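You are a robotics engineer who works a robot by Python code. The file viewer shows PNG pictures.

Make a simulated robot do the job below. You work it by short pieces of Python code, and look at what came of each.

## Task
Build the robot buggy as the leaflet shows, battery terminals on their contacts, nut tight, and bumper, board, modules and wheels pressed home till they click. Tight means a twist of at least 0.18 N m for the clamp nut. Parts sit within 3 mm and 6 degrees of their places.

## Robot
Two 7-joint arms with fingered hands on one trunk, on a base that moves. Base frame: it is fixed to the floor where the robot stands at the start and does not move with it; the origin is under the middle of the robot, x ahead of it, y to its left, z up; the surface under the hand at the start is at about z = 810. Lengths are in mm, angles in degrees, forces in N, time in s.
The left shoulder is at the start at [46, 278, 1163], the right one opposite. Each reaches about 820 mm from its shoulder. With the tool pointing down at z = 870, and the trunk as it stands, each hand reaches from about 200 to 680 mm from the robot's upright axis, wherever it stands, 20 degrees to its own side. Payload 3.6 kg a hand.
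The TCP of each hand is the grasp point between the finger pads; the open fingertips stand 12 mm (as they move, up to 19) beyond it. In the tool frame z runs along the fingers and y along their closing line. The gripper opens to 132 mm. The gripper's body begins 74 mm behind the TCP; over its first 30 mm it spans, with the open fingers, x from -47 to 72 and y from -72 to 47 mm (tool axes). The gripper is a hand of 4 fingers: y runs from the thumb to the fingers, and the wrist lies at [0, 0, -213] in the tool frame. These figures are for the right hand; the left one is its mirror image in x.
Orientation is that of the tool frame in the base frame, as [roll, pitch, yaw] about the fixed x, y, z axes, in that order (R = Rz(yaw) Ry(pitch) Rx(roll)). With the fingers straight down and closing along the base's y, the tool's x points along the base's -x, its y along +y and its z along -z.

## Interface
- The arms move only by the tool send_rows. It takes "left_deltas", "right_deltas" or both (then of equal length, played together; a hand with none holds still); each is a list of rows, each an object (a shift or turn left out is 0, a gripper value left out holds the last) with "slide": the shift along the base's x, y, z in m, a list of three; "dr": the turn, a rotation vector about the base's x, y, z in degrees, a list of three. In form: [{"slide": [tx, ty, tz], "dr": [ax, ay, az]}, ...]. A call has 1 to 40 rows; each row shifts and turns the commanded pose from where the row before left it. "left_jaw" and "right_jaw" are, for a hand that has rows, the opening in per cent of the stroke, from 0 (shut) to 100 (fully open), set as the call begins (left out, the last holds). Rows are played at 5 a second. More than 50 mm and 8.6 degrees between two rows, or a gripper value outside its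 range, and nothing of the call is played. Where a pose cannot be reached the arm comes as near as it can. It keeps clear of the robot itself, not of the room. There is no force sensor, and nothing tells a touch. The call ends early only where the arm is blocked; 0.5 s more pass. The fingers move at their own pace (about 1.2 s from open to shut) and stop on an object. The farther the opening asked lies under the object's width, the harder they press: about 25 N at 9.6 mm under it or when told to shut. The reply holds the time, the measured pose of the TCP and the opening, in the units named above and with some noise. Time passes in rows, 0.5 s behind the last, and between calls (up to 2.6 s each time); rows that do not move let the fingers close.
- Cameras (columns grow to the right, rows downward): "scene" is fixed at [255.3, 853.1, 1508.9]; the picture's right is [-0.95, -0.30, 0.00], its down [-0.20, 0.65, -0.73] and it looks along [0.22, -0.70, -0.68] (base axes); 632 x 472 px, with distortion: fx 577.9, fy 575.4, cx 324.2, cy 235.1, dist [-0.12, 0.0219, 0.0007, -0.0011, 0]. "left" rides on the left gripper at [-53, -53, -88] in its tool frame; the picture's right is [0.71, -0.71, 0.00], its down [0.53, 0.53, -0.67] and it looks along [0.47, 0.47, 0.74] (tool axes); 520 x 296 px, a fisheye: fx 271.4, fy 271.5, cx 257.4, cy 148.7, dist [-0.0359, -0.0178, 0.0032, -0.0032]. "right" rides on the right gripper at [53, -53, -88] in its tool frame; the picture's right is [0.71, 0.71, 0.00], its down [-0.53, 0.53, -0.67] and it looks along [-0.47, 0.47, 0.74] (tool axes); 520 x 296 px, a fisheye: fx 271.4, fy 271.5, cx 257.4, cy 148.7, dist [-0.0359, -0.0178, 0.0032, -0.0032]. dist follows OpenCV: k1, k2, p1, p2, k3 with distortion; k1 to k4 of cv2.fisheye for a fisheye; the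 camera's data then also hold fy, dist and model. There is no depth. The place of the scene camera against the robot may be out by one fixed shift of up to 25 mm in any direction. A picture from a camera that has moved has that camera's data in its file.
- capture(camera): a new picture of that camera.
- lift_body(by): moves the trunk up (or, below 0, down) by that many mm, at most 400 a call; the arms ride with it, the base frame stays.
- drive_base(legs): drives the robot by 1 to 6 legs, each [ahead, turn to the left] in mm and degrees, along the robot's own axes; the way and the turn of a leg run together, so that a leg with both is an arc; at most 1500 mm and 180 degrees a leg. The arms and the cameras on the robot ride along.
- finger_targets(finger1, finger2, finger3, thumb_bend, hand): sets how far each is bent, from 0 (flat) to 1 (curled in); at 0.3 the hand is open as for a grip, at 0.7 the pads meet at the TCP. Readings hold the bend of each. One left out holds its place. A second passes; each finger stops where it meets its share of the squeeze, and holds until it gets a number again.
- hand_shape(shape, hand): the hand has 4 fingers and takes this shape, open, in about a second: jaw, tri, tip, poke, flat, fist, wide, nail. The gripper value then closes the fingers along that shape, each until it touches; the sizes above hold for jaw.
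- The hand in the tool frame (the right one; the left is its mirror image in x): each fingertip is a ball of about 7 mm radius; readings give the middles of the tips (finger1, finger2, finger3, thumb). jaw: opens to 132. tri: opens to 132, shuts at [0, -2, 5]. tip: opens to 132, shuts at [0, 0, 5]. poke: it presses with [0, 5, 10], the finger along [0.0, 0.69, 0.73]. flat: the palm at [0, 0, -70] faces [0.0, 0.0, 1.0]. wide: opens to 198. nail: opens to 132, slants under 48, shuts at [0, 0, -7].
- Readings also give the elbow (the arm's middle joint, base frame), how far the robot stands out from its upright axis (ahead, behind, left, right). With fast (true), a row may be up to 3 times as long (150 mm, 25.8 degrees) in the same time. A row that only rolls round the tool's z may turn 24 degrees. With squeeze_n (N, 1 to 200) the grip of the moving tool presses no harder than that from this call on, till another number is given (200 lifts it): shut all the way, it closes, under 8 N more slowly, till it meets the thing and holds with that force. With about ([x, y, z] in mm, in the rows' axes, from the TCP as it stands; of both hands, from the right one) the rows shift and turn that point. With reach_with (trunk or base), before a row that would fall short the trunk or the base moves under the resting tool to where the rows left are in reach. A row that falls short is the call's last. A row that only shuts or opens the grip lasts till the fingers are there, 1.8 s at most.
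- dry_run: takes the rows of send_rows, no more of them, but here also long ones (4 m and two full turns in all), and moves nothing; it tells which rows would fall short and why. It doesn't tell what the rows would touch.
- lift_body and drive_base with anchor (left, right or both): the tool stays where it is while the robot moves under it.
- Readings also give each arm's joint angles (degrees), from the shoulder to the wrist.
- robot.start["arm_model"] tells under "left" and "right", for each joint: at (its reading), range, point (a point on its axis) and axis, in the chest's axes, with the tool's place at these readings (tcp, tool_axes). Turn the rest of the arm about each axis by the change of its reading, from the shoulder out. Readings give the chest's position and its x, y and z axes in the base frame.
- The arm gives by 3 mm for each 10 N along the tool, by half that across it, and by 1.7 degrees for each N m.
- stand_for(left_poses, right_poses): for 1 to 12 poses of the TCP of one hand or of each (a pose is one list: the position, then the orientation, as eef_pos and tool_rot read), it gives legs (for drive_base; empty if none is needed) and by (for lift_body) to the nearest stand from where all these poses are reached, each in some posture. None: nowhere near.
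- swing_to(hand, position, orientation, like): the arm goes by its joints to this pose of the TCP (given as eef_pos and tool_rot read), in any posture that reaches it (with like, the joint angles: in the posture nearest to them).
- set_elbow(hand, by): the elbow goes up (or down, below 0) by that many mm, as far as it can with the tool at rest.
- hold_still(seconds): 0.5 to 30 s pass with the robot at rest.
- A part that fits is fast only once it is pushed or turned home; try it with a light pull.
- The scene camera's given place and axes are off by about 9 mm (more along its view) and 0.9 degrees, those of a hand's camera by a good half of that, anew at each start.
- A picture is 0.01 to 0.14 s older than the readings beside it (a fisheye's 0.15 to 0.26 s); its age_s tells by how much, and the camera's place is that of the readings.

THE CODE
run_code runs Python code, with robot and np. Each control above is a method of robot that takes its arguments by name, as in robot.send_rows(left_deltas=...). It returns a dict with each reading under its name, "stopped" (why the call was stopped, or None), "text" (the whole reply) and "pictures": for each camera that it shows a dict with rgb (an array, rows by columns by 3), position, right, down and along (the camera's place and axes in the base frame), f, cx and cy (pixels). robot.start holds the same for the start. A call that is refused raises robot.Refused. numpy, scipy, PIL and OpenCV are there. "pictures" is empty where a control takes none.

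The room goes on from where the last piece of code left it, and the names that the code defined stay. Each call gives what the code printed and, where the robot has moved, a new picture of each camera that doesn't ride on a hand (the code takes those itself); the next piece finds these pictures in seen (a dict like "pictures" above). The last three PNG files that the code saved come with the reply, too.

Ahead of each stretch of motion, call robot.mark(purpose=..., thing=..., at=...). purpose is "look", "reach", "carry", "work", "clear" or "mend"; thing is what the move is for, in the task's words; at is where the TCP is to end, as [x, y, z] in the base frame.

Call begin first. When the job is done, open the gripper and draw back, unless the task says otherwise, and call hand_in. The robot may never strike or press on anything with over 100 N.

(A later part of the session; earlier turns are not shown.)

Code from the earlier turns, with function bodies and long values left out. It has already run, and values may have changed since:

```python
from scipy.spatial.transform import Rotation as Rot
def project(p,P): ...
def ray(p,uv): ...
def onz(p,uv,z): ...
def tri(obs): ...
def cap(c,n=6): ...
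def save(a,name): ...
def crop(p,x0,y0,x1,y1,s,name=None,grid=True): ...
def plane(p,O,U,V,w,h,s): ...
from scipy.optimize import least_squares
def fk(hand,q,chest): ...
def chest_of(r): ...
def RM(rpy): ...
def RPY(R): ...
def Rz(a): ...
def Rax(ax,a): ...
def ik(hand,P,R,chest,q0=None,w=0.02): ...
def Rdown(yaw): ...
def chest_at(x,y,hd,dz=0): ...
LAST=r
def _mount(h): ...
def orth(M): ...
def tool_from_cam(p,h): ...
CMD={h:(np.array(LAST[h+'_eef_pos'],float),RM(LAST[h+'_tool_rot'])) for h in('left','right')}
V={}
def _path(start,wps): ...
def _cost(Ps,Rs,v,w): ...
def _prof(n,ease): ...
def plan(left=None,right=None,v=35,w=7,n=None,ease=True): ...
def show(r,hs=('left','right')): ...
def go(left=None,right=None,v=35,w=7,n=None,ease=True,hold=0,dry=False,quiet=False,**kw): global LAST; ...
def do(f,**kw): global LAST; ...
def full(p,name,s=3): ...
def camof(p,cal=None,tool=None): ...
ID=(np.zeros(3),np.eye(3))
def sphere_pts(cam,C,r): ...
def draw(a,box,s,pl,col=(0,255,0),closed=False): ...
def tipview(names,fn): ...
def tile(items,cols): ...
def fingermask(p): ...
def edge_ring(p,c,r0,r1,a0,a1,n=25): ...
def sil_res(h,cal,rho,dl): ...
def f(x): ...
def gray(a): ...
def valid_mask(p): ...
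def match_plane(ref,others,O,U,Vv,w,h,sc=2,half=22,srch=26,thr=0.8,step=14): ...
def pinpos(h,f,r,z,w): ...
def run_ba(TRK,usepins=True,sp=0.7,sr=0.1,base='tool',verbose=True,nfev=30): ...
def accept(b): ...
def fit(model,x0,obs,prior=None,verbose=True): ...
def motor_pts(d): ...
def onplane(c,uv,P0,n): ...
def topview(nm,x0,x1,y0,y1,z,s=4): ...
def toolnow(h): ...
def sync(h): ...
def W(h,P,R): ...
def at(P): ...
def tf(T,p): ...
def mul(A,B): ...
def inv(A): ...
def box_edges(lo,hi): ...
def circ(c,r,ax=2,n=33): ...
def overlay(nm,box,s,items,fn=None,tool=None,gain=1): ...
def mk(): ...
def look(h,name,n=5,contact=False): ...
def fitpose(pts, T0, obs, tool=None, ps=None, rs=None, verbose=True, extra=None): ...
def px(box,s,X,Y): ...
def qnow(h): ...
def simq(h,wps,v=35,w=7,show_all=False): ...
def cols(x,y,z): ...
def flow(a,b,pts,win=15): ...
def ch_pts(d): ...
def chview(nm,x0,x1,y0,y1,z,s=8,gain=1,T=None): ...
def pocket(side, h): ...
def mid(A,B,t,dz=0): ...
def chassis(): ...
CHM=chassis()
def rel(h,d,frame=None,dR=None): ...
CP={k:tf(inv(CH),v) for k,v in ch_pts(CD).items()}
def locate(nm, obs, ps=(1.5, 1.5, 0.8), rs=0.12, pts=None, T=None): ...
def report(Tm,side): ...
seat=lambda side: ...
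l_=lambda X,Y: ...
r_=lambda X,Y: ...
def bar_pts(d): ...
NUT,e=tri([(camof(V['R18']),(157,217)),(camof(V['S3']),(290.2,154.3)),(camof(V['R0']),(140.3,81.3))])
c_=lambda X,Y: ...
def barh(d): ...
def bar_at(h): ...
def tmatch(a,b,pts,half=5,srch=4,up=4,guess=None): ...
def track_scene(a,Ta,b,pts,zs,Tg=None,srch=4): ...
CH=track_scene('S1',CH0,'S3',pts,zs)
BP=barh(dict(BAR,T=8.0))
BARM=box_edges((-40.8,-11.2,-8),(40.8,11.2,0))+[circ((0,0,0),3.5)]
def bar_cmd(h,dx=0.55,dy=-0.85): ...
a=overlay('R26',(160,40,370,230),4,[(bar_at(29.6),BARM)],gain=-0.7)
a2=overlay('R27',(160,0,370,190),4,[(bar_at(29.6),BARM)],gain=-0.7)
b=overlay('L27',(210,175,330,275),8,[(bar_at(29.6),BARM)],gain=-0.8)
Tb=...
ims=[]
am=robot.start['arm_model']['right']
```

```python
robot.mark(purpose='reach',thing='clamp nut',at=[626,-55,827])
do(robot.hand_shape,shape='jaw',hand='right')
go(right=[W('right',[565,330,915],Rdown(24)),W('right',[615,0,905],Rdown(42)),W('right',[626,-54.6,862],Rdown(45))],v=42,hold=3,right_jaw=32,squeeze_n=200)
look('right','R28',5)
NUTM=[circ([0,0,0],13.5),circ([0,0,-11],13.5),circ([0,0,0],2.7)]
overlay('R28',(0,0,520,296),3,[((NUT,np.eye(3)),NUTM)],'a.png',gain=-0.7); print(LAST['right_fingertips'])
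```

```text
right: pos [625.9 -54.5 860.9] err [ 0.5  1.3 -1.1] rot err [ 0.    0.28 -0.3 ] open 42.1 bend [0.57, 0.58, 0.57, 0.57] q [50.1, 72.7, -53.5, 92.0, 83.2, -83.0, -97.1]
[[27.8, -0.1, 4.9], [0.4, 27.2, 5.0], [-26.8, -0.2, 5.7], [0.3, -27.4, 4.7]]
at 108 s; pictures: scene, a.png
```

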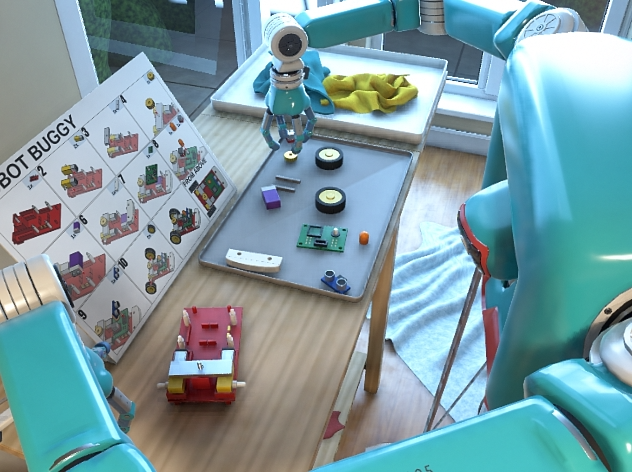

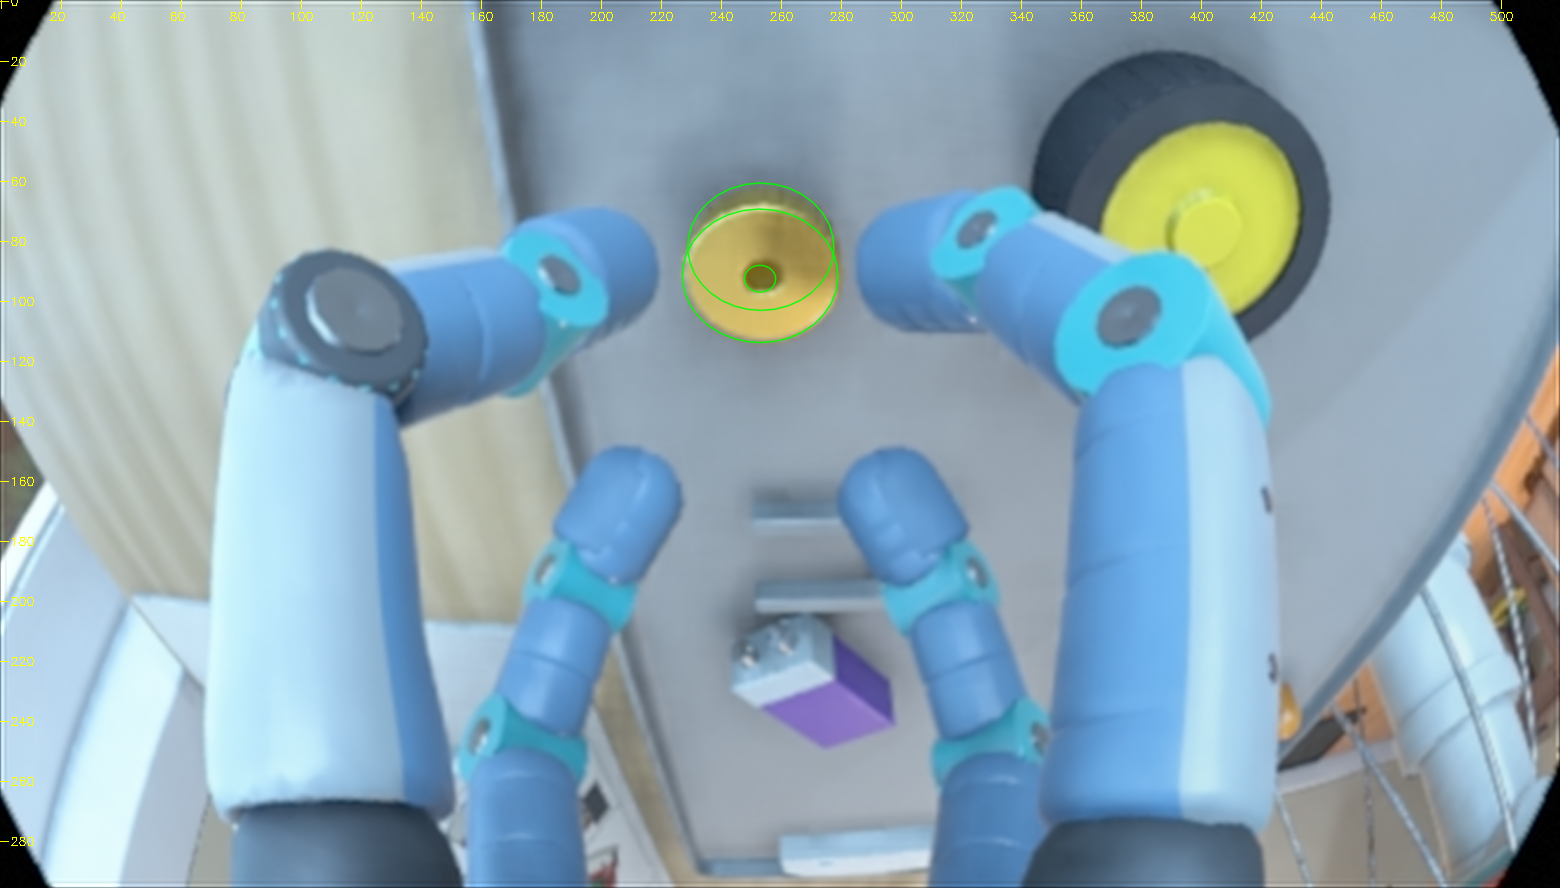

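```python
a=overlay('R28',(215,50,295,125),10,[((NUT,np.eye(3)),NUTM)],gain=-0.9)
c=camof(V['R19']); b=overlay('R19',(185,235,235,275),16,[((NUT,np.eye(3)),NUTM)],gain=-0.7)
save(tile([a,b],2),'a.png')
X,r=tri([(camof(V['R28']),(253.8,91.7)),(camof(V['R19']),(207.7,257.5)),(camof(V['R18']),(157.2,217)),(camof(V['R14']),(81.5,166.4))]); print(X,r, V['R28']['tool'][0],V['R28']['camtool'][0])
```

```text
[625.3  -55.16 825.67] [array([0.4, 0. ]), array([0.2, 0.3]), array([-0.8, -0.1]), array([ 0.5, -0.2])] [625.88 -54.47 861.77] [625.53 -54.07 861.09]
at 108 s; pictures: a.png
```

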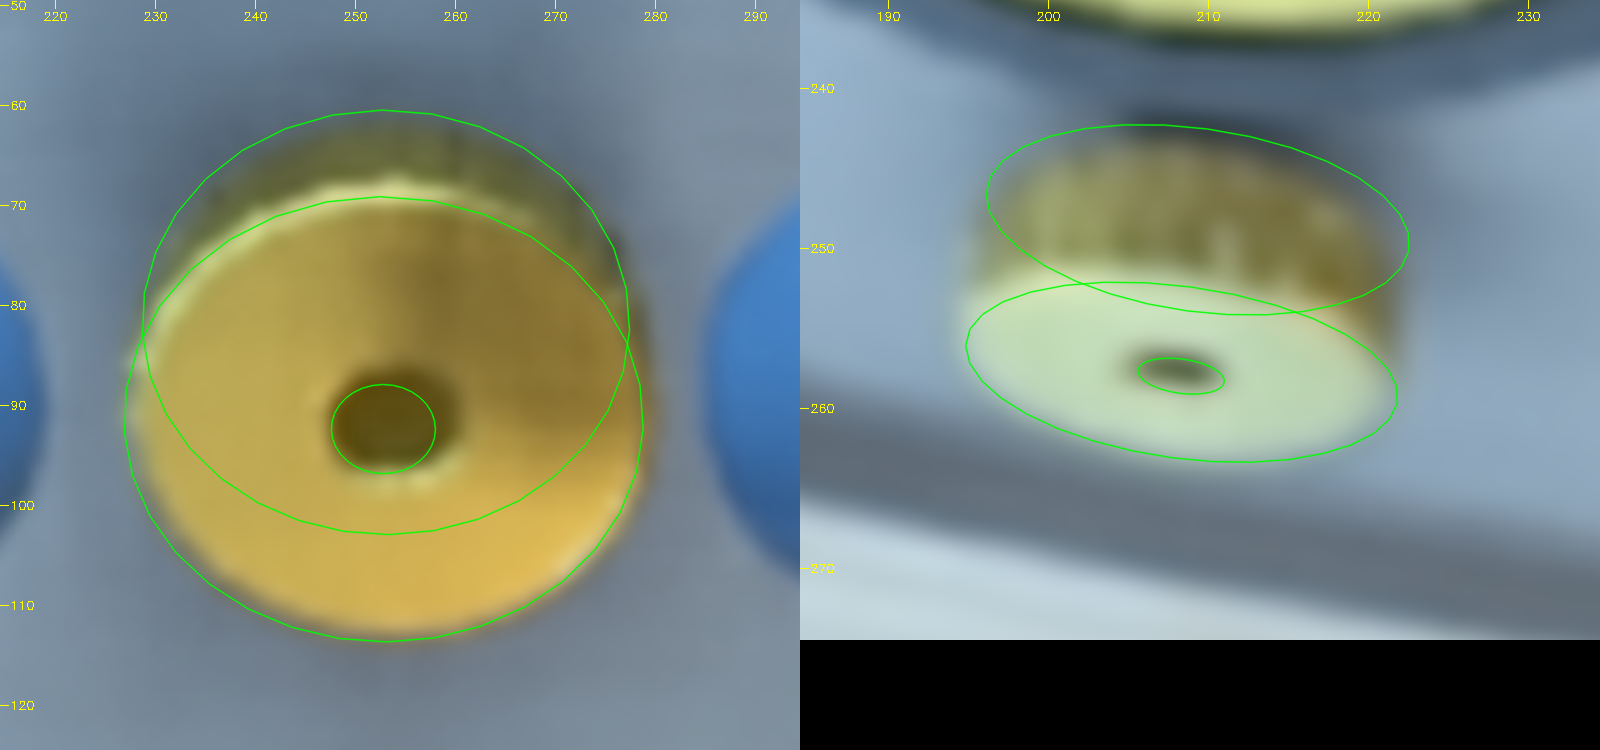

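```python
NUT=np.array([625.4,-55.1,825.7])
go(right=[W('right',[625.4,-55.1,826.4],Rdown(45))],v=12,hold=1)
go(right=[rel('right',[0,0,0])],n=1,hold=3,right_jaw=0)
print(LAST['right_fingertips'])
robot.mark(purpose='carry',thing='clamp nut',at=[544,480,880])
go(right=[rel('right',[0,0,30])],v=12,hold=2)
look('right','R29',5); print(LAST['right_fingertips'])
HN=(np.array([0,0,0.7]),np.diag([1.,-1,-1]))
overlay('R29',(170,80,340,220),7,[(mul(V['R29']['tool'],HN),NUTM)],'a.png',gain=-0.8)
```

```text
right: pos [625.9 -55.1 827.7] err [1.1 1.2 1.3] rot err [-0.    0.28  0.3 ] open 42.1 bend [0.57, 0.58, 0.57, 0.57] q [49.1, 71.1, -56.8, 90.0, 81.8, -78.7, -98.1]
right: pos [624.4 -55.5 826.9] err [-0.4  0.8  0.5] rot err [-0.    0.28  0.2 ] open 23.0 bend [0.65, 0.65, 0.65, 0.63] q [49.0, 71.1, -56.8, 90.0, 81.7, -78.7, -98.1]
[[15.3, 0.0, 3.7], [0.2, 15.1, 3.9], [-15.1, 0.1, 5.1], [-0.8, -16.2, 4.4]]
right: pos [626.4 -54.6 858.1] err [1.6 1.7 1.7] rot err [-0.    0.28  0.2 ] open 23.0 bend [0.65, 0.65, 0.65, 0.63] q [51.0, 73.2, -55.2, 91.9, 83.8, -81.9, -97.7]
[[15.3, 0.0, 3.7], [0.2, 15.1, 3.9], [-15.1, 0.1, 5.1], [-0.8, -16.2, 4.4]]
at 113 s; pictures: scene, a.png
```

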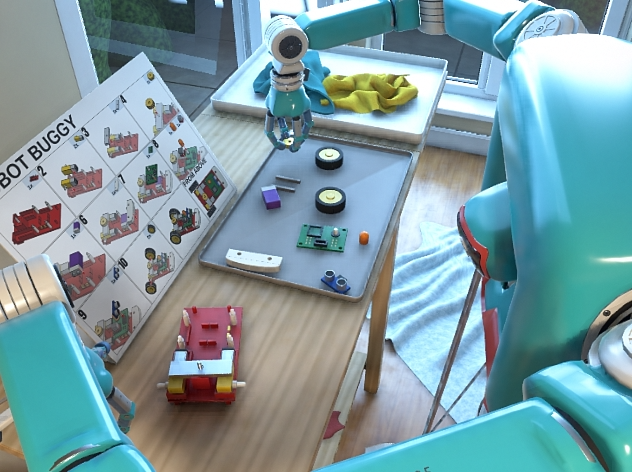

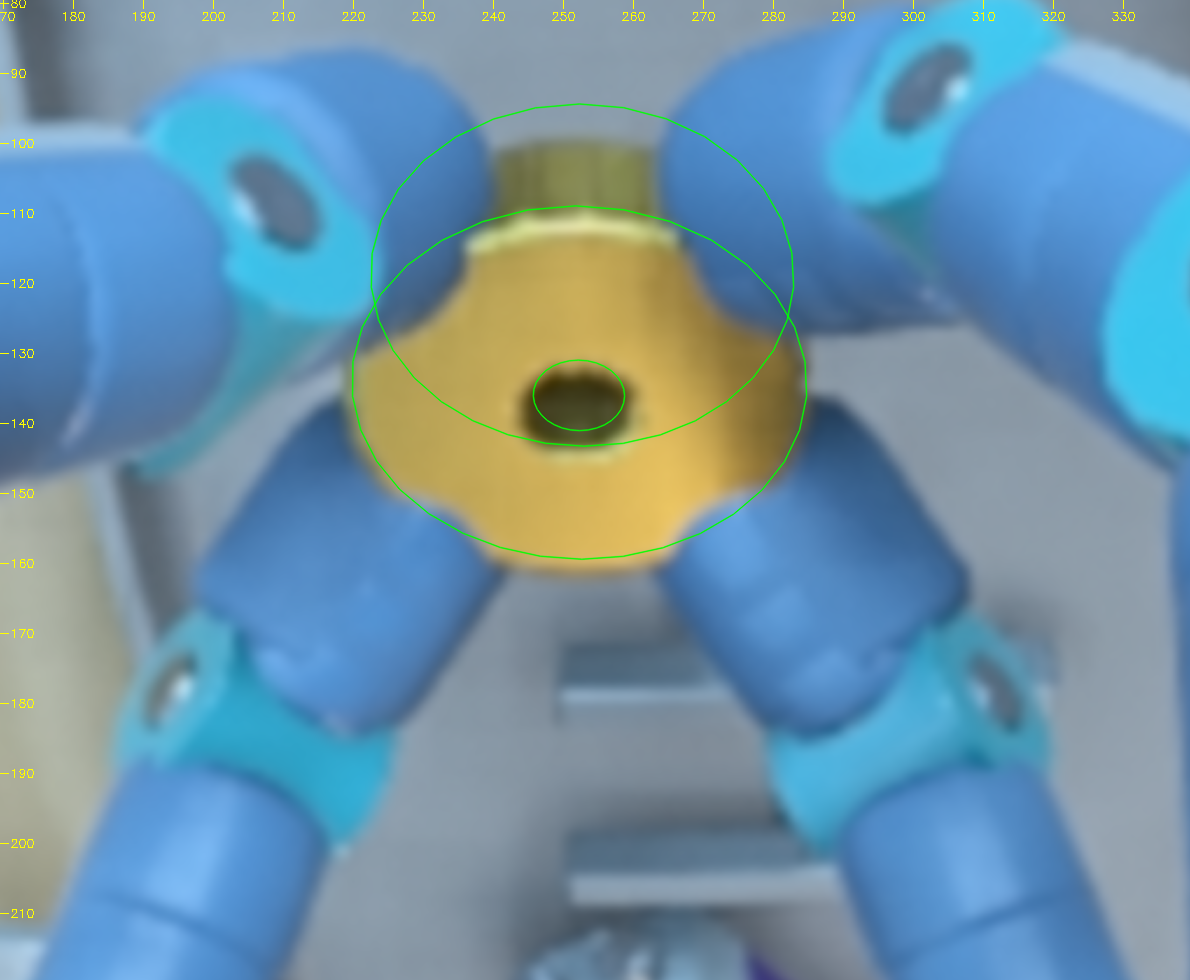

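```python
def fitcirc(obs,c0,r,n=np.array([0,0,1.]),tool=None,freer=False,centre=None,ps=50):
    # obs: [(view,[uv..])]; circle with normal n
    cams={k:camof(V[k],tool=tool) for k,_ in obs}
    def f(x):
        C=c0+x[:3]; rr=x[3] if freer else r; res=[]
        for k,uvs in obs:
            X=np.atleast_2d(onplane(cams[k],np.array(uvs,float),C,n)); res+=list((np.linalg.norm(X-C,axis=1)-rr)/0.2)
        if centre:
            for k,uv in centre: res+=list((project(camof(V[k],tool=tool),C)-np.array(uv))/0.5)
        return np.r_[res,x[:3]/ps,(x[3]-r)/(5 if freer else 1e-3)]
    s=least_squares(f,np.r_[0,0,0,r]); print('C',c0+s.x[:3],'r',s.x[3],'res',s.fun.round(1)); return c0+s.x[:3]
C=fitcirc([('R28',[(228,90),(279,90),(253.5,67.5),(254,112.7)])],NUT,13.3,freer=True,ps=np.array([9,9,.01]),centre=[('R28',(253.8,91.7))])
Ch=fitcirc([('R29',[(218.4,136),(285.2,136),(252,110),(252,161.6)])],np.zeros(3),13.35,tool=ID,centre=[('R29',(252,138.3))])
wp=[W('right',[612,20,905],Rdown(55)),W('right',[560,380,915],Rdown(128)),W('right',[543.6,479.4,895],Rdown(145))]
simq('right',wp)
go(right=wp,v=42,dry=True)
```

```text
C [625.61 -55.45 825.7 ] r 13.40419067038547 res [-0.8 -1.2  1.4  0.7 -0.5 -0.9  0.  -0.   0.   0. ]
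C [ 1.43 -1.51 -3.  ] r 13.35 res [ 0.2 -0.2  0.3 -0.3 -0.4 -0.7  0.  -0.  -0.1  0. ]
right end q [  88.   -3.  -69.   49.   79.  -89. -159.] worst 0.0 min [  52.   -3.  -69.   49.   79.  -94. -159.] max [ 88.  73. -55. 102.  84. -82. -95.] elbow [ 446.  206. 1120.]
18 rows; every row is in reach
right fingertips at the last pose, as now bent (base frame): [[557.0, 470.0, 892.0], [536.0, 467.0, 892.0], [532.0, 487.0, 891.0], [553.0, 492.0, 892.0]]
at 113 s; pictures: scene
```

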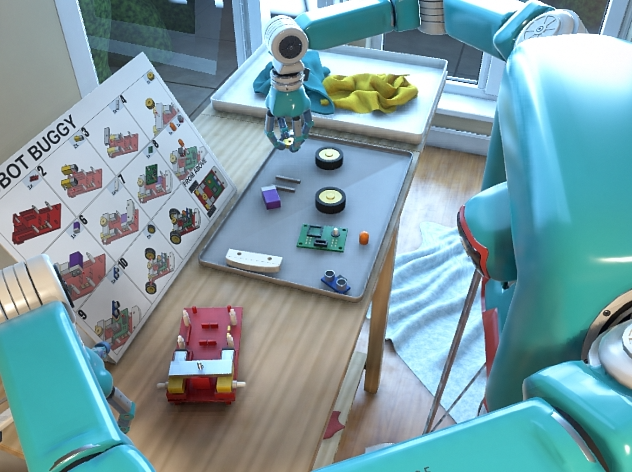

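```python
robot.mark(purpose='carry',thing='clamp nut',at=[544,479,887])
wp=[W('right',[612,20,905],Rdown(55)),W('right',[560,380,915],Rdown(128)),W('right',[543.6,479.4,887],Rdown(145))]
go(right=wp,left=[rel('left',[6,19,0])],v=42,hold=4)
look('right','R30',5); look('left','L30',6)
a=overlay('R30',(130,20,390,240),4,[(CH,CHM),(bar_at(30.5),BARM)],gain=-0.7)
b=overlay('L30',(200,180,340,296),8,[(CH,CHM),(bar_at(30.5),BARM),(mul(V['R30']['tool'],(np.array([0,0,-0.5]),HN[1])),NUTM)],gain=-0.8)
save(a,'a.png'); save(b,'b.png')
```

```text
left: pos [600.8 643.7 911.1] err [ 0.5  -1.43  1.02] rot err [0.1  0.27 0.  ] open 83.6 bend [0.08, 0.6, 0.0, 0.6] q [76.2, 49.2, -69.1, 77.1, -92.9, 87.6, 58.6]
right: pos [543.5 477.  888.7] err [ 0.5 -1.2  1.7] rot err [ 0.13 -0.34  0.1 ] open 23.1 bend [0.65, 0.65, 0.65, 0.63] q [87.2, -2.4, -68.3, 50.0, 77.8, -88.7, -158.3]
at 117 s; pictures: scene, a.png, b.png
```

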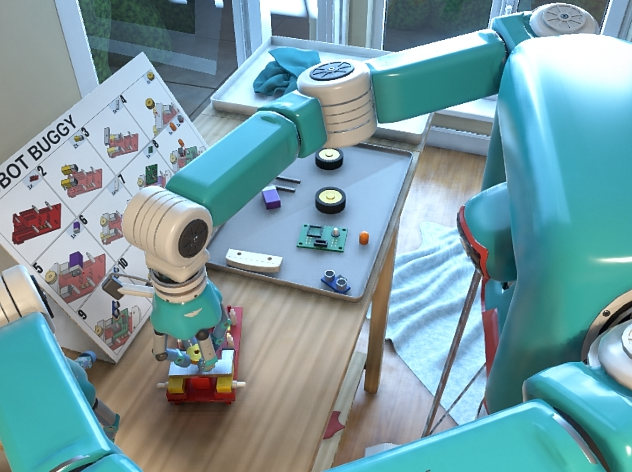

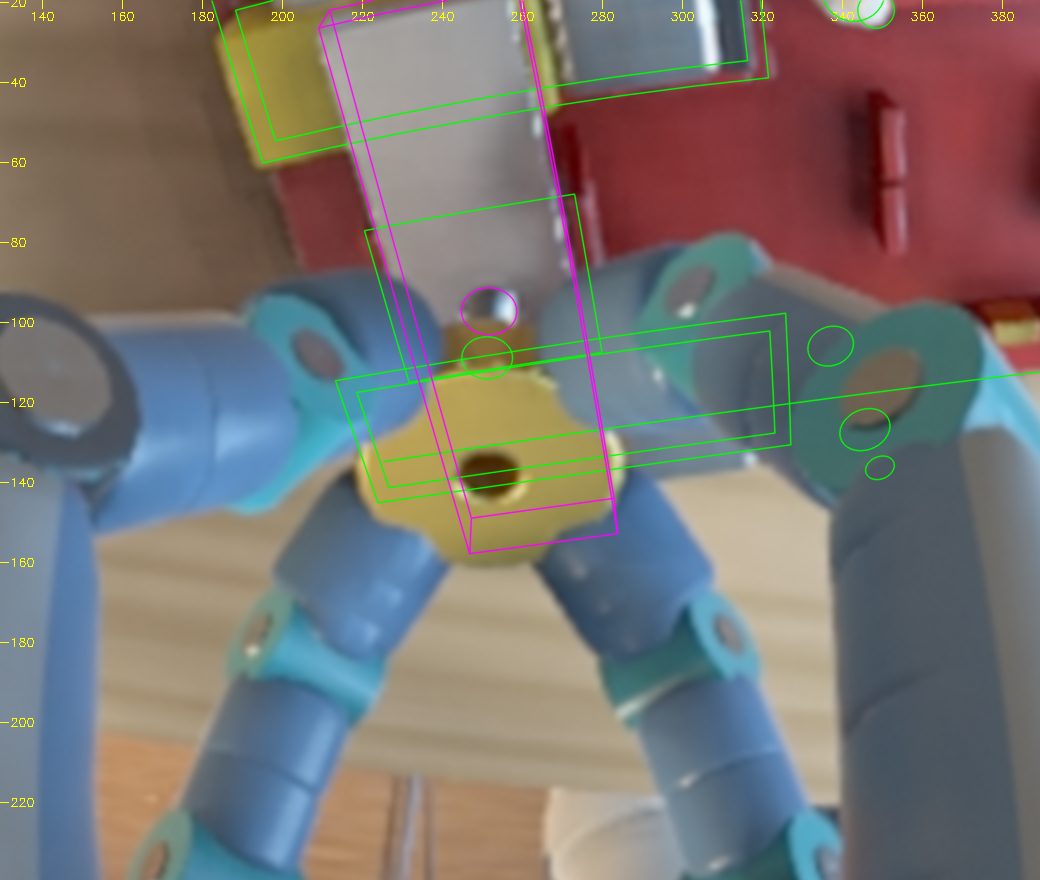

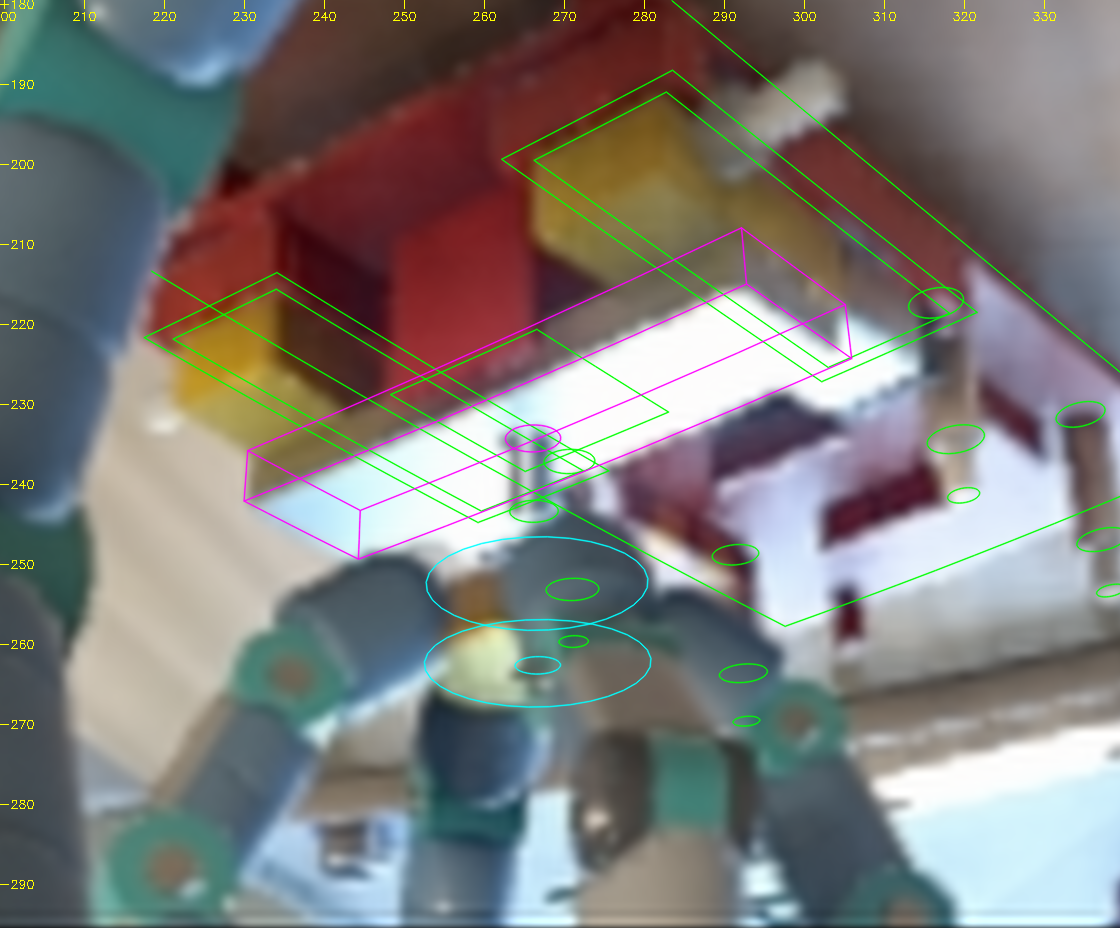

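```python
HN=(np.array([0,0,-0.5]),HN[1])
c=camof(V['R30']); print(tf(inv(CH),onz(c,(252.2,96.6),CH[0][2]+30.5)))
STUD=tf(CH,CP['stud'])+[0,-0.3,0]
go(right=[W('right',[STUD[0],STUD[1],875],Rdown(145))],v=4,hold=3)
look('right','R31',4); look('left','L31',6)
a=overlay('R31',(170,60,340,200),5,[(bar_at(30.5),BARM),(mul(V['R31']['tool'],HN),NUTM)],gain=-0.7)
b=overlay('L31',(225,210,315,280),10,[(bar_at(30.5),BARM),(mul(V['R31']['tool'],HN),NUTM)],gain=-0.8)
save(tile([a,b],2),'a.png'); print(V['R31']['camtool'][0]-V['R31']['cmd'],V['R30']['camtool'][0]-V['R30']['cmd'],LAST['right_fingertips'])
```

```text
[-127.43    0.42   30.5 ]
right: pos [543.6 477.5 876.4] err [ 0.56 -0.87  1.4 ] rot err [ 0.05 -0.28  0.  ] open 23.1 bend [0.65, 0.65, 0.65, 0.63] q [86.2, -3.3, -68.9, 48.6, 77.1, -87.5, -159.0]
[ 0.36 -0.44  0.43] [ 0.61 -0.16 -0.06] [[15.3, 0.0, 3.7], [0.2, 15.1, 3.9], [-14.4, 0.0, 4.7], [-0.8, -16.2, 4.4]]
at 119 s; pictures: scene, a.png
```

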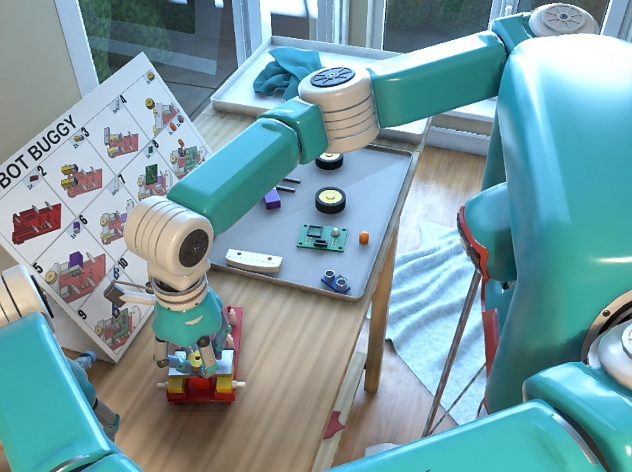

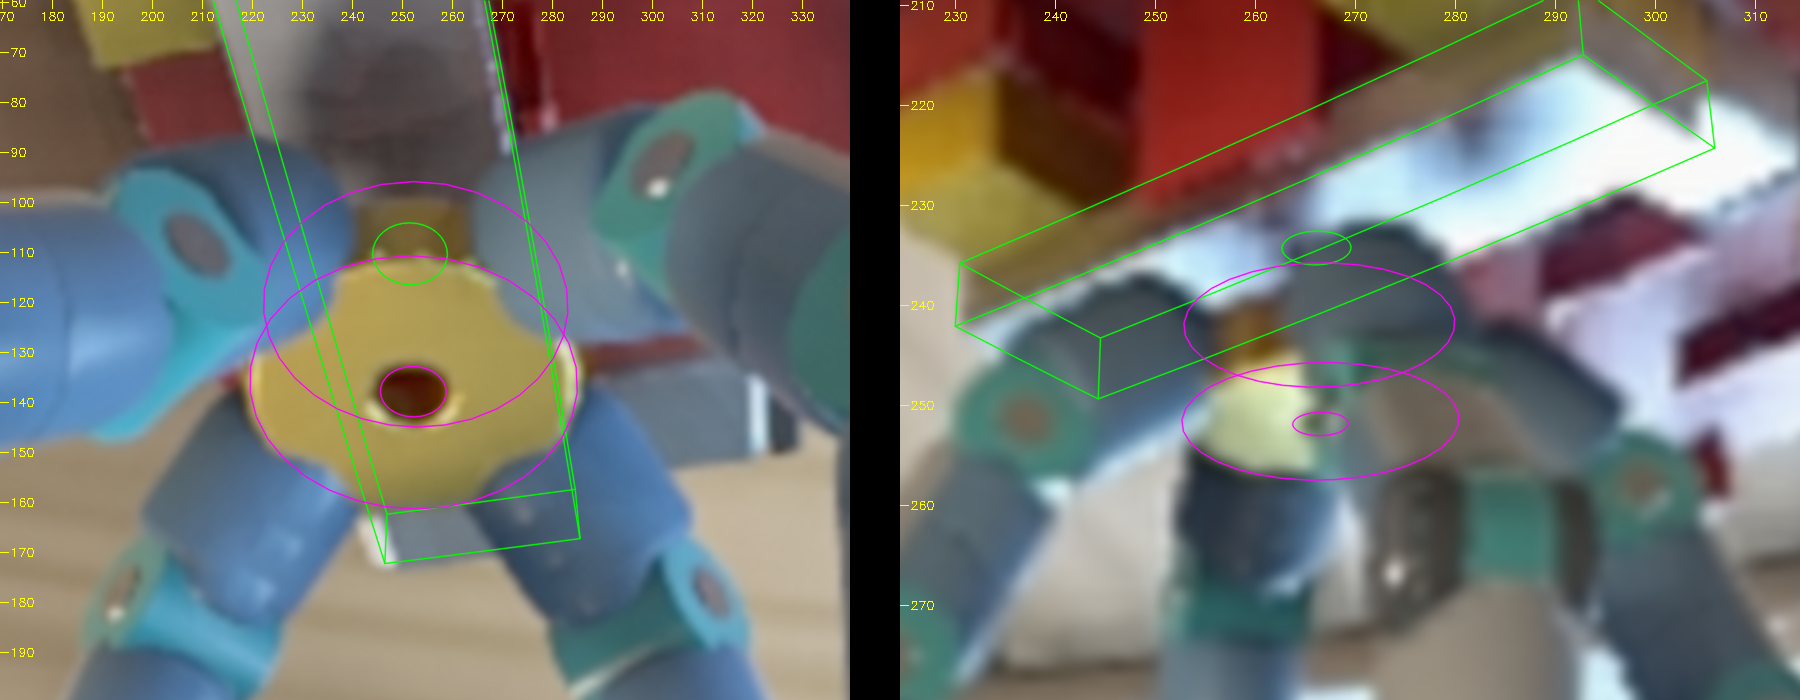

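```python
robot.mark(purpose='work',thing='clamp nut',at=[544,480,869])
go(right=[rel('right',[0,0,-3])],v=2,hold=3)
look('right','R32',4); look('left','L32',6)
def zs(nm): p=V[nm]; return np.round(np.r_[p['cmd'][2],p['camtool'][0]-p['cmd'],p['read'][0]-p['cmd'],np.degrees(Rot.from_matrix(p['camtool'][1]@p['cmdR'].T).as_rotvec())],2)
for k in('R30','R31','R32'): print(k,zs(k))
print(tmatch('L31','L32',[(260,246),(237,251.5),(298.5,257.5)],half=5,srch=5))
print(tmatch('R31','R32',[(252,138.3),(252,110)],half=10,srch=4), LAST['right_fingertips'])
```

```text
right: pos [543.1 477.9 873. ] err [ 0.06 -0.47  1.  ] rot err [ 0.05 -0.28  0.  ] open 23.1 bend [0.65, 0.65, 0.65, 0.63] q [85.9, -3.4, -69.0, 48.5, 77.0, -87.3, -159.1]
R30 [887.     0.61  -0.16  -0.06   0.5   -1.2    1.7    0.09  -0.26   0.07]
R31 [875.     0.36  -0.44   0.43   0.56  -0.87   1.4    0.12  -0.19   0.11]
R32 [872.     0.72   0.27   0.29   0.06  -0.47   1.     0.13  -0.3    0.03]
[[260.08 243.56   0.99]
 [236.93 248.47   0.78]
 [298.31 255.4    0.96]]
[[252.   138.29   1.  ]
 [252.05 109.96   1.  ]] [[15.3, 0.0, 3.7], [0.2, 15.1, 3.9], [-14.4, 0.0, 4.7], [-0.8, -16.2, 4.4]]
at 120 s; pictures: scene
```

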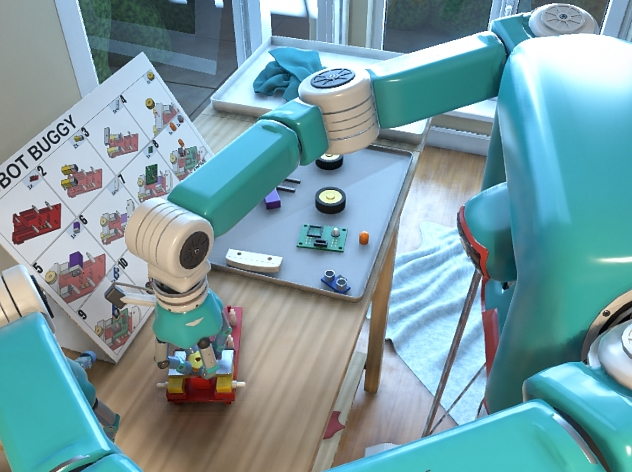

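```python
go(right=[rel('right',[0,0,-2.5])],v=2,hold=3)
look('right','R33',4); look('left','L33',6)
for k in('R32','R33'): print(k,zs(k))
print(tmatch('L32','L33',[(260,243.56),(237,248.5),(298.3,255.4)],half=5,srch=5))
print(tmatch('R32','R33',[(252,138.3),(252,110)],half=10,srch=4), LAST['right_fingertips'])
a=overlay('R33',(170,60,340,200),5,[(bar_at(30.5),BARM),(mul(V['R33']['tool'],HN),NUTM)],gain=-0.7)
b=overlay('L33',(225,210,315,280),10,[],gain=-0.8)
save(tile([a,b],2),'a.png')
```

```text
right: pos [543.3 478.8 871.7] err [0.26 0.43 2.2 ] rot err [ 0.05 -0.28  0.  ] open 23.1 bend [0.65, 0.66, 0.65, 0.63] q [85.9, -3.8, -69.1, 47.8, 76.9, -87.1, -159.4]
R32 [872.     0.72   0.27   0.29   0.06  -0.47   1.     0.13  -0.3    0.03]
R33 [869.5    0.15   1.65   2.14   0.26   0.43   2.2    0.17  -0.25   0.1 ]
[[259.71 241.66   0.98]
 [236.75 247.01   0.72]
 [297.87 253.42   0.98]]
[[251.86 138.36   0.99]
 [251.46 109.93   1.  ]] [[15.3, 0.0, 3.7], [0.2, 15.1, 3.9], [-14.4, 0.0, 4.7], [-0.8, -16.2, 4.4]]
at 121 s; pictures: scene, a.png
```

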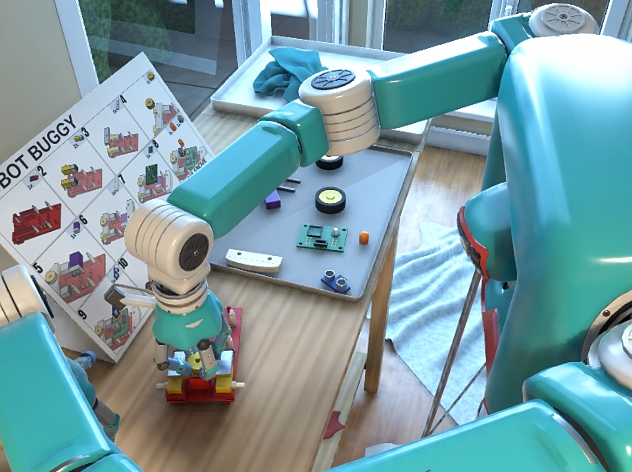

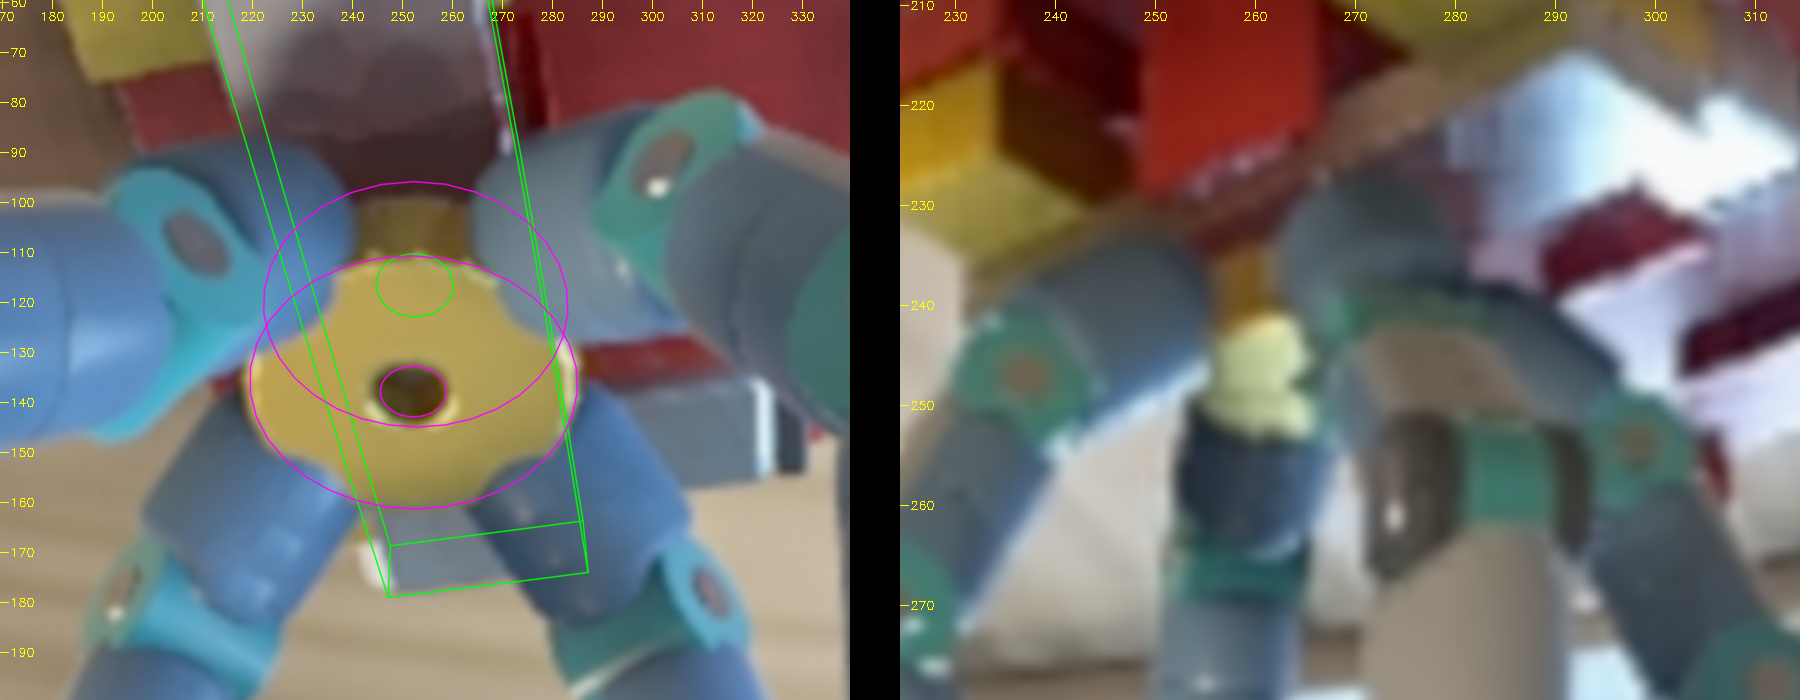

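```python
go(right=[rel('right',[0,0,-2])],v=2,hold=3)
look('right','R34',4); look('left','L34',6)
for k in('R33','R34'): print(k,zs(k))
print(tmatch('L33','L34',[(259.7,241.66),(237,247),(297.9,253.4),(274,261)],half=5,srch=5))
print(tmatch('R33','R34',[(252,138.3),(252,110),(243,170),(322,140)],half=10,srch=4), LAST['right_fingertips'])
a=overlay('R34',(170,60,340,200),5,[],gain=-0.7)
b=overlay('L34',(225,210,315,280),10,[],gain=-0.8)
save(tile([a,b],2),'a.png')
```

```text
right: pos [543.2 478.8 871.5] err [0.16 0.43 4.  ] rot err [ 0.13 -0.34  0.  ] open 23.5 bend [0.65, 0.66, 0.65, 0.63] q [85.9, -3.8, -69.1, 47.7, 76.9, -87.1, -159.4]
R33 [869.5    0.15   1.65   2.14   0.26   0.43   2.2    0.17  -0.25   0.1 ]
R34 [867.5    0.09   1.67   3.91   0.16   0.43   4.     0.19  -0.27   0.1 ]
[[259.63 241.59   0.99]
 [236.84 246.9    0.9 ]
 [297.67 252.9    0.98]
 [273.99 260.85   1.  ]]
[[251.94 138.59   0.99]
 [251.96 110.1    0.99]
 [242.96 170.23   1.  ]
 [322.03 140.07   1.  ]] [[15.3, 0.0, 3.7], [0.2, 15.1, 3.9], [-14.4, 0.0, 4.7], [-0.8, -16.2, 4.4]]
at 122 s; pictures: scene, a.png
```

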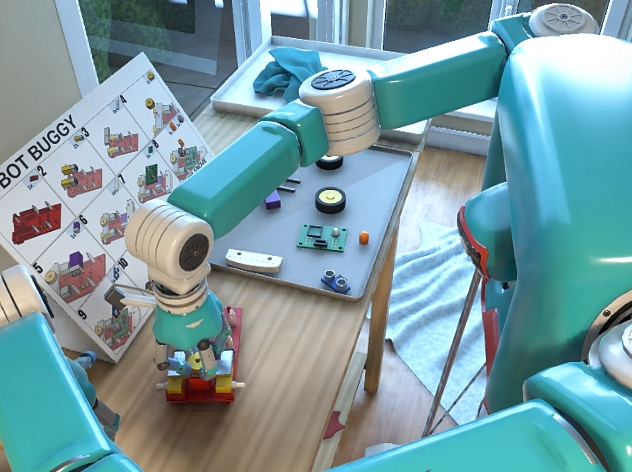

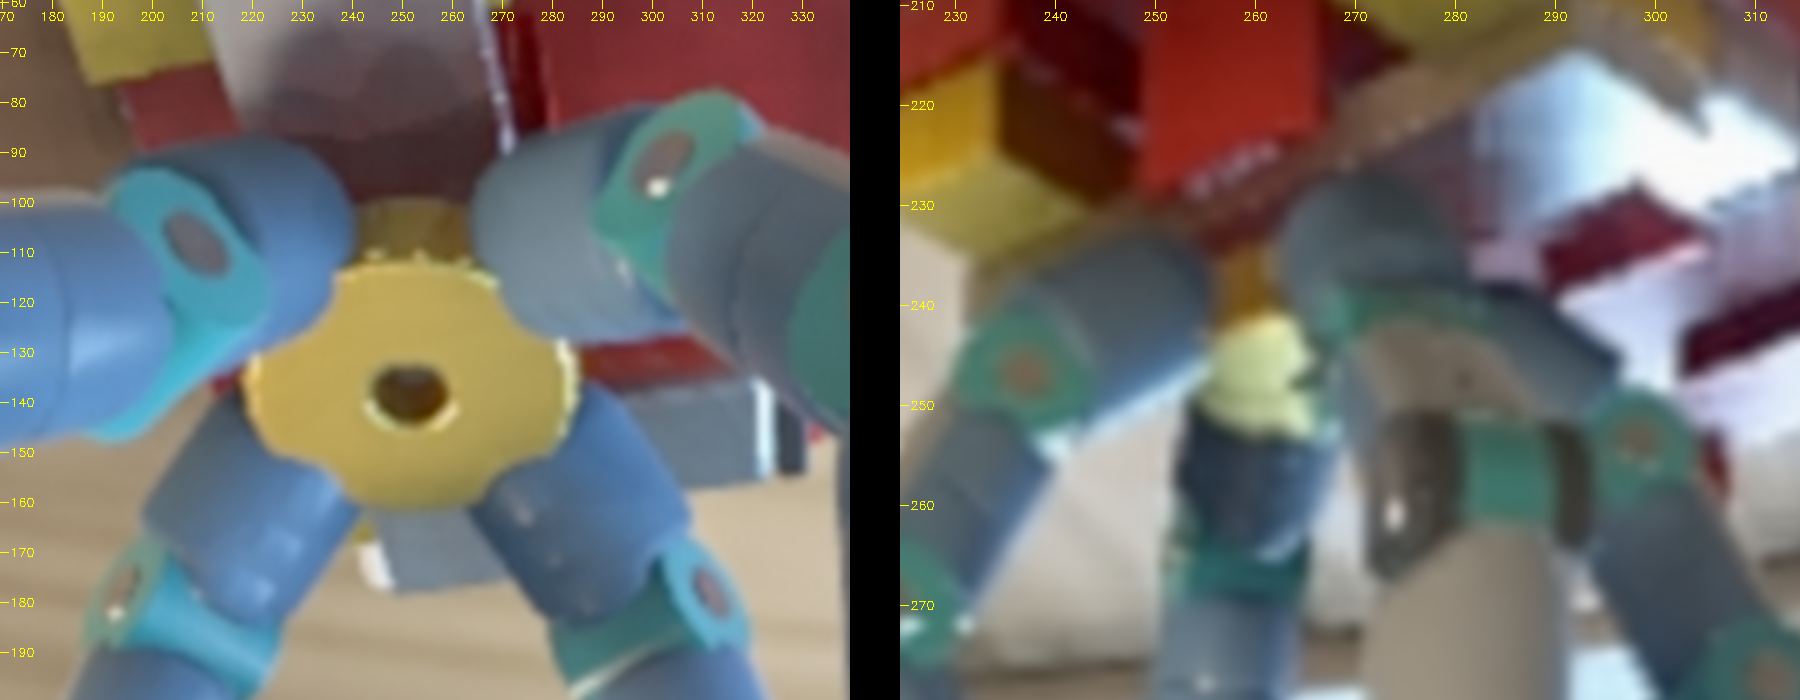

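```python
def turn(h,deg,w=18,dz=0,hold=2,**kw):
    P,R=CMD[h]; k=int(np.ceil(abs(deg)/60))
    return go(**{h:[(P+[0,0,dz*(i+1)/k],Rz(deg*(i+1)/k)@R) for i in range(k)]},w=w,hold=hold,**kw)
CHP=[(306,256),(320,226),(303,191),(274,203),(224,228),(335,237)]
def nutlook(n,prev='L34',show_=True):
    look('right','R%s'%n,3); look('left','L%s'%n,5); print(zs('R%s'%n),LAST['right_fingertips'])
    m=tmatch('L30','L%s'%n,CHP,half=5,srch=6); print('chassis px',np.c_[m[:,:2]-np.array(CHP),m[:,2]].round(2).tolist())
    a=overlay('R%s'%n,(150,50,360,210),4.5,[],gain=-0.7); b=overlay('L%s'%n,(210,185,345,280),7.5,[],gain=-0.8)
    if show_: save(tile([a,b],2),'a.png')
turn('right',-110,w=15)
nutlook(35)
```

```text
right: pos [543.8 479.2 871.3] err [0.76 0.83 3.8 ] rot err [ 0.2  -0.11  0.  ] open 23.6 bend [0.65, 0.65, 0.65, 0.63] q [83.5, -5.0, -64.4, 47.1, 71.4, -89.2, -50.5]
[867.5    0.39   1.01   1.96   0.76   0.83   3.8    0.25  -0.17  -0.03] [[15.3, 0.0, 3.7], [0.2, 15.1, 3.9], [-14.4, 0.0, 4.7], [-0.8, -16.2, 4.4]]
chassis px [[-0.74, 0.42, 0.45], [0.27, -0.41, 0.9], [0.99, -0.07, 0.96], [4.6, -2.48, 0.94], [0.36, -0.36, 0.99], [-0.25, 0.39, 0.99]]
at 125 s; pictures: scene
```

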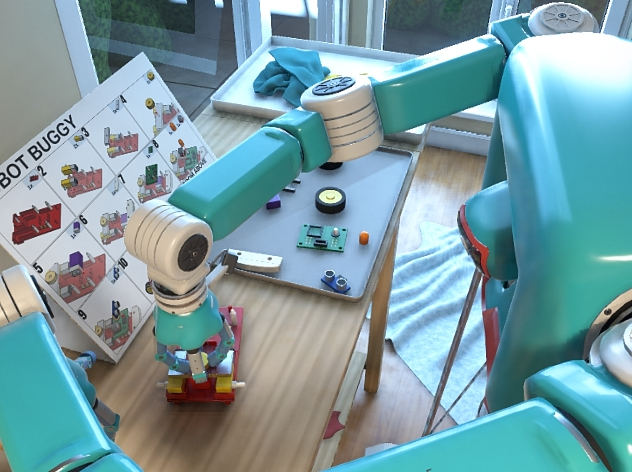

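```python
def nutshow(n,fn):
    a=overlay('R%s'%n,(150,50,360,210),4.5,[],gain=-0.7); b=overlay('L%s'%n,(210,185,345,280),7.5,[],gain=-0.8)
    save(tile([a,b],2),fn)
nutshow(35,'b.png')
import os; print(os.getcwd(),[(f,os.path.getmtime(f)) for f in os.listdir('.') if f.endswith('png')][:10])
```

```text
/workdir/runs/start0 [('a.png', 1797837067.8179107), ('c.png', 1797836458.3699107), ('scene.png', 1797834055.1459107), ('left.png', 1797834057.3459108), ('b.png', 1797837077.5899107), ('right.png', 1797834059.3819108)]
at 125 s; pictures: none, as the robot has not moved
```

```python
def nutshow(n,fn):
    a=overlay('R%s'%n,(150,50,360,210),4,[],gain=-0.7); b=overlay('L%s'%n,(210,185,345,280),7,[],gain=-0.8)
    save(tile([a,b],2),fn)
nutshow(35,'c.png')
```

```text
at 125 s; pictures: c.png
```

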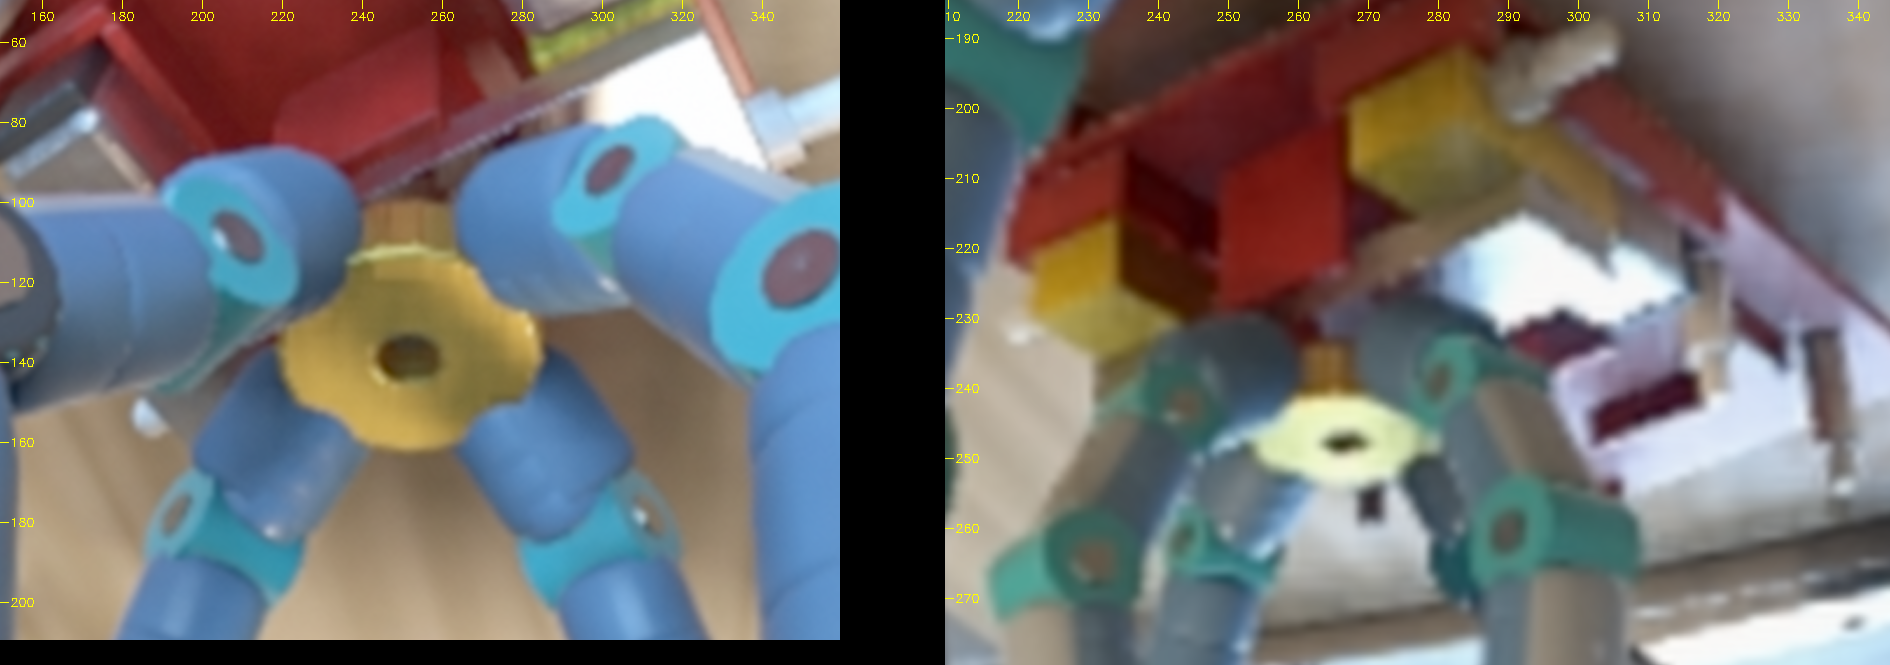

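```python
turn('right',-90,w=15); nutlook(36,show_=False)
lag=zs('R36')[-1]
if abs(lag)<0.35:
    turn('right',-90,w=15); nutlook(37,show_=False); nutshow(37,'b.png')
nutshow(36,'a.png')
```

```text
right: pos [544.  479.4 870.7] err [0.96 1.03 3.2 ] rot err [-0.02 -0.14  0.3 ] open 23.3 bend [0.65, 0.66, 0.65, 0.63] q [81.5, -6.0, -60.1, 47.2, 66.4, -91.6, 38.7]
[867.5    0.29   1.83   2.55   0.96   1.03   3.2   -0.02  -0.19   0.11] [[15.3, 0.0, 3.7], [0.2, 15.1, 3.9], [-14.4, 0.0, 4.7], [-0.8, -16.2, 4.4]]
chassis px [[0.37, 4.9, 0.42], [-0.78, 0.22, 0.87], [0.4, 0.45, 0.97], [3.84, -2.22, 0.95], [-0.62, -0.25, 0.99], [-1.26, 0.68, 0.99]]
right: pos [543.8 479.9 870.3] err [0.76 1.53 2.8 ] rot err [ 0.14 -0.02  0.1 ] open 23.3 bend [0.65, 0.66, 0.65, 0.63] q [82.1, -5.8, -60.8, 47.0, 67.6, -91.2, 128.6]
[867.5    0.39   1.86   2.22   0.76   1.53   2.8    0.06   0.02   0.21] [[15.3, 0.0, 3.7], [0.2, 15.1, 3.9], [-14.4, 0.0, 4.7], [-0.8, -16.2, 4.4]]
chassis px [[-6.0, 4.25, 0.56], [-0.42, -0.24, 0.88], [1.01, -0.22, 0.97], [4.67, -2.96, 0.97], [-0.76, -1.17, 0.97], [-1.72, 0.26, 0.98]]
at 129 s; pictures: scene, b.png, a.png
```

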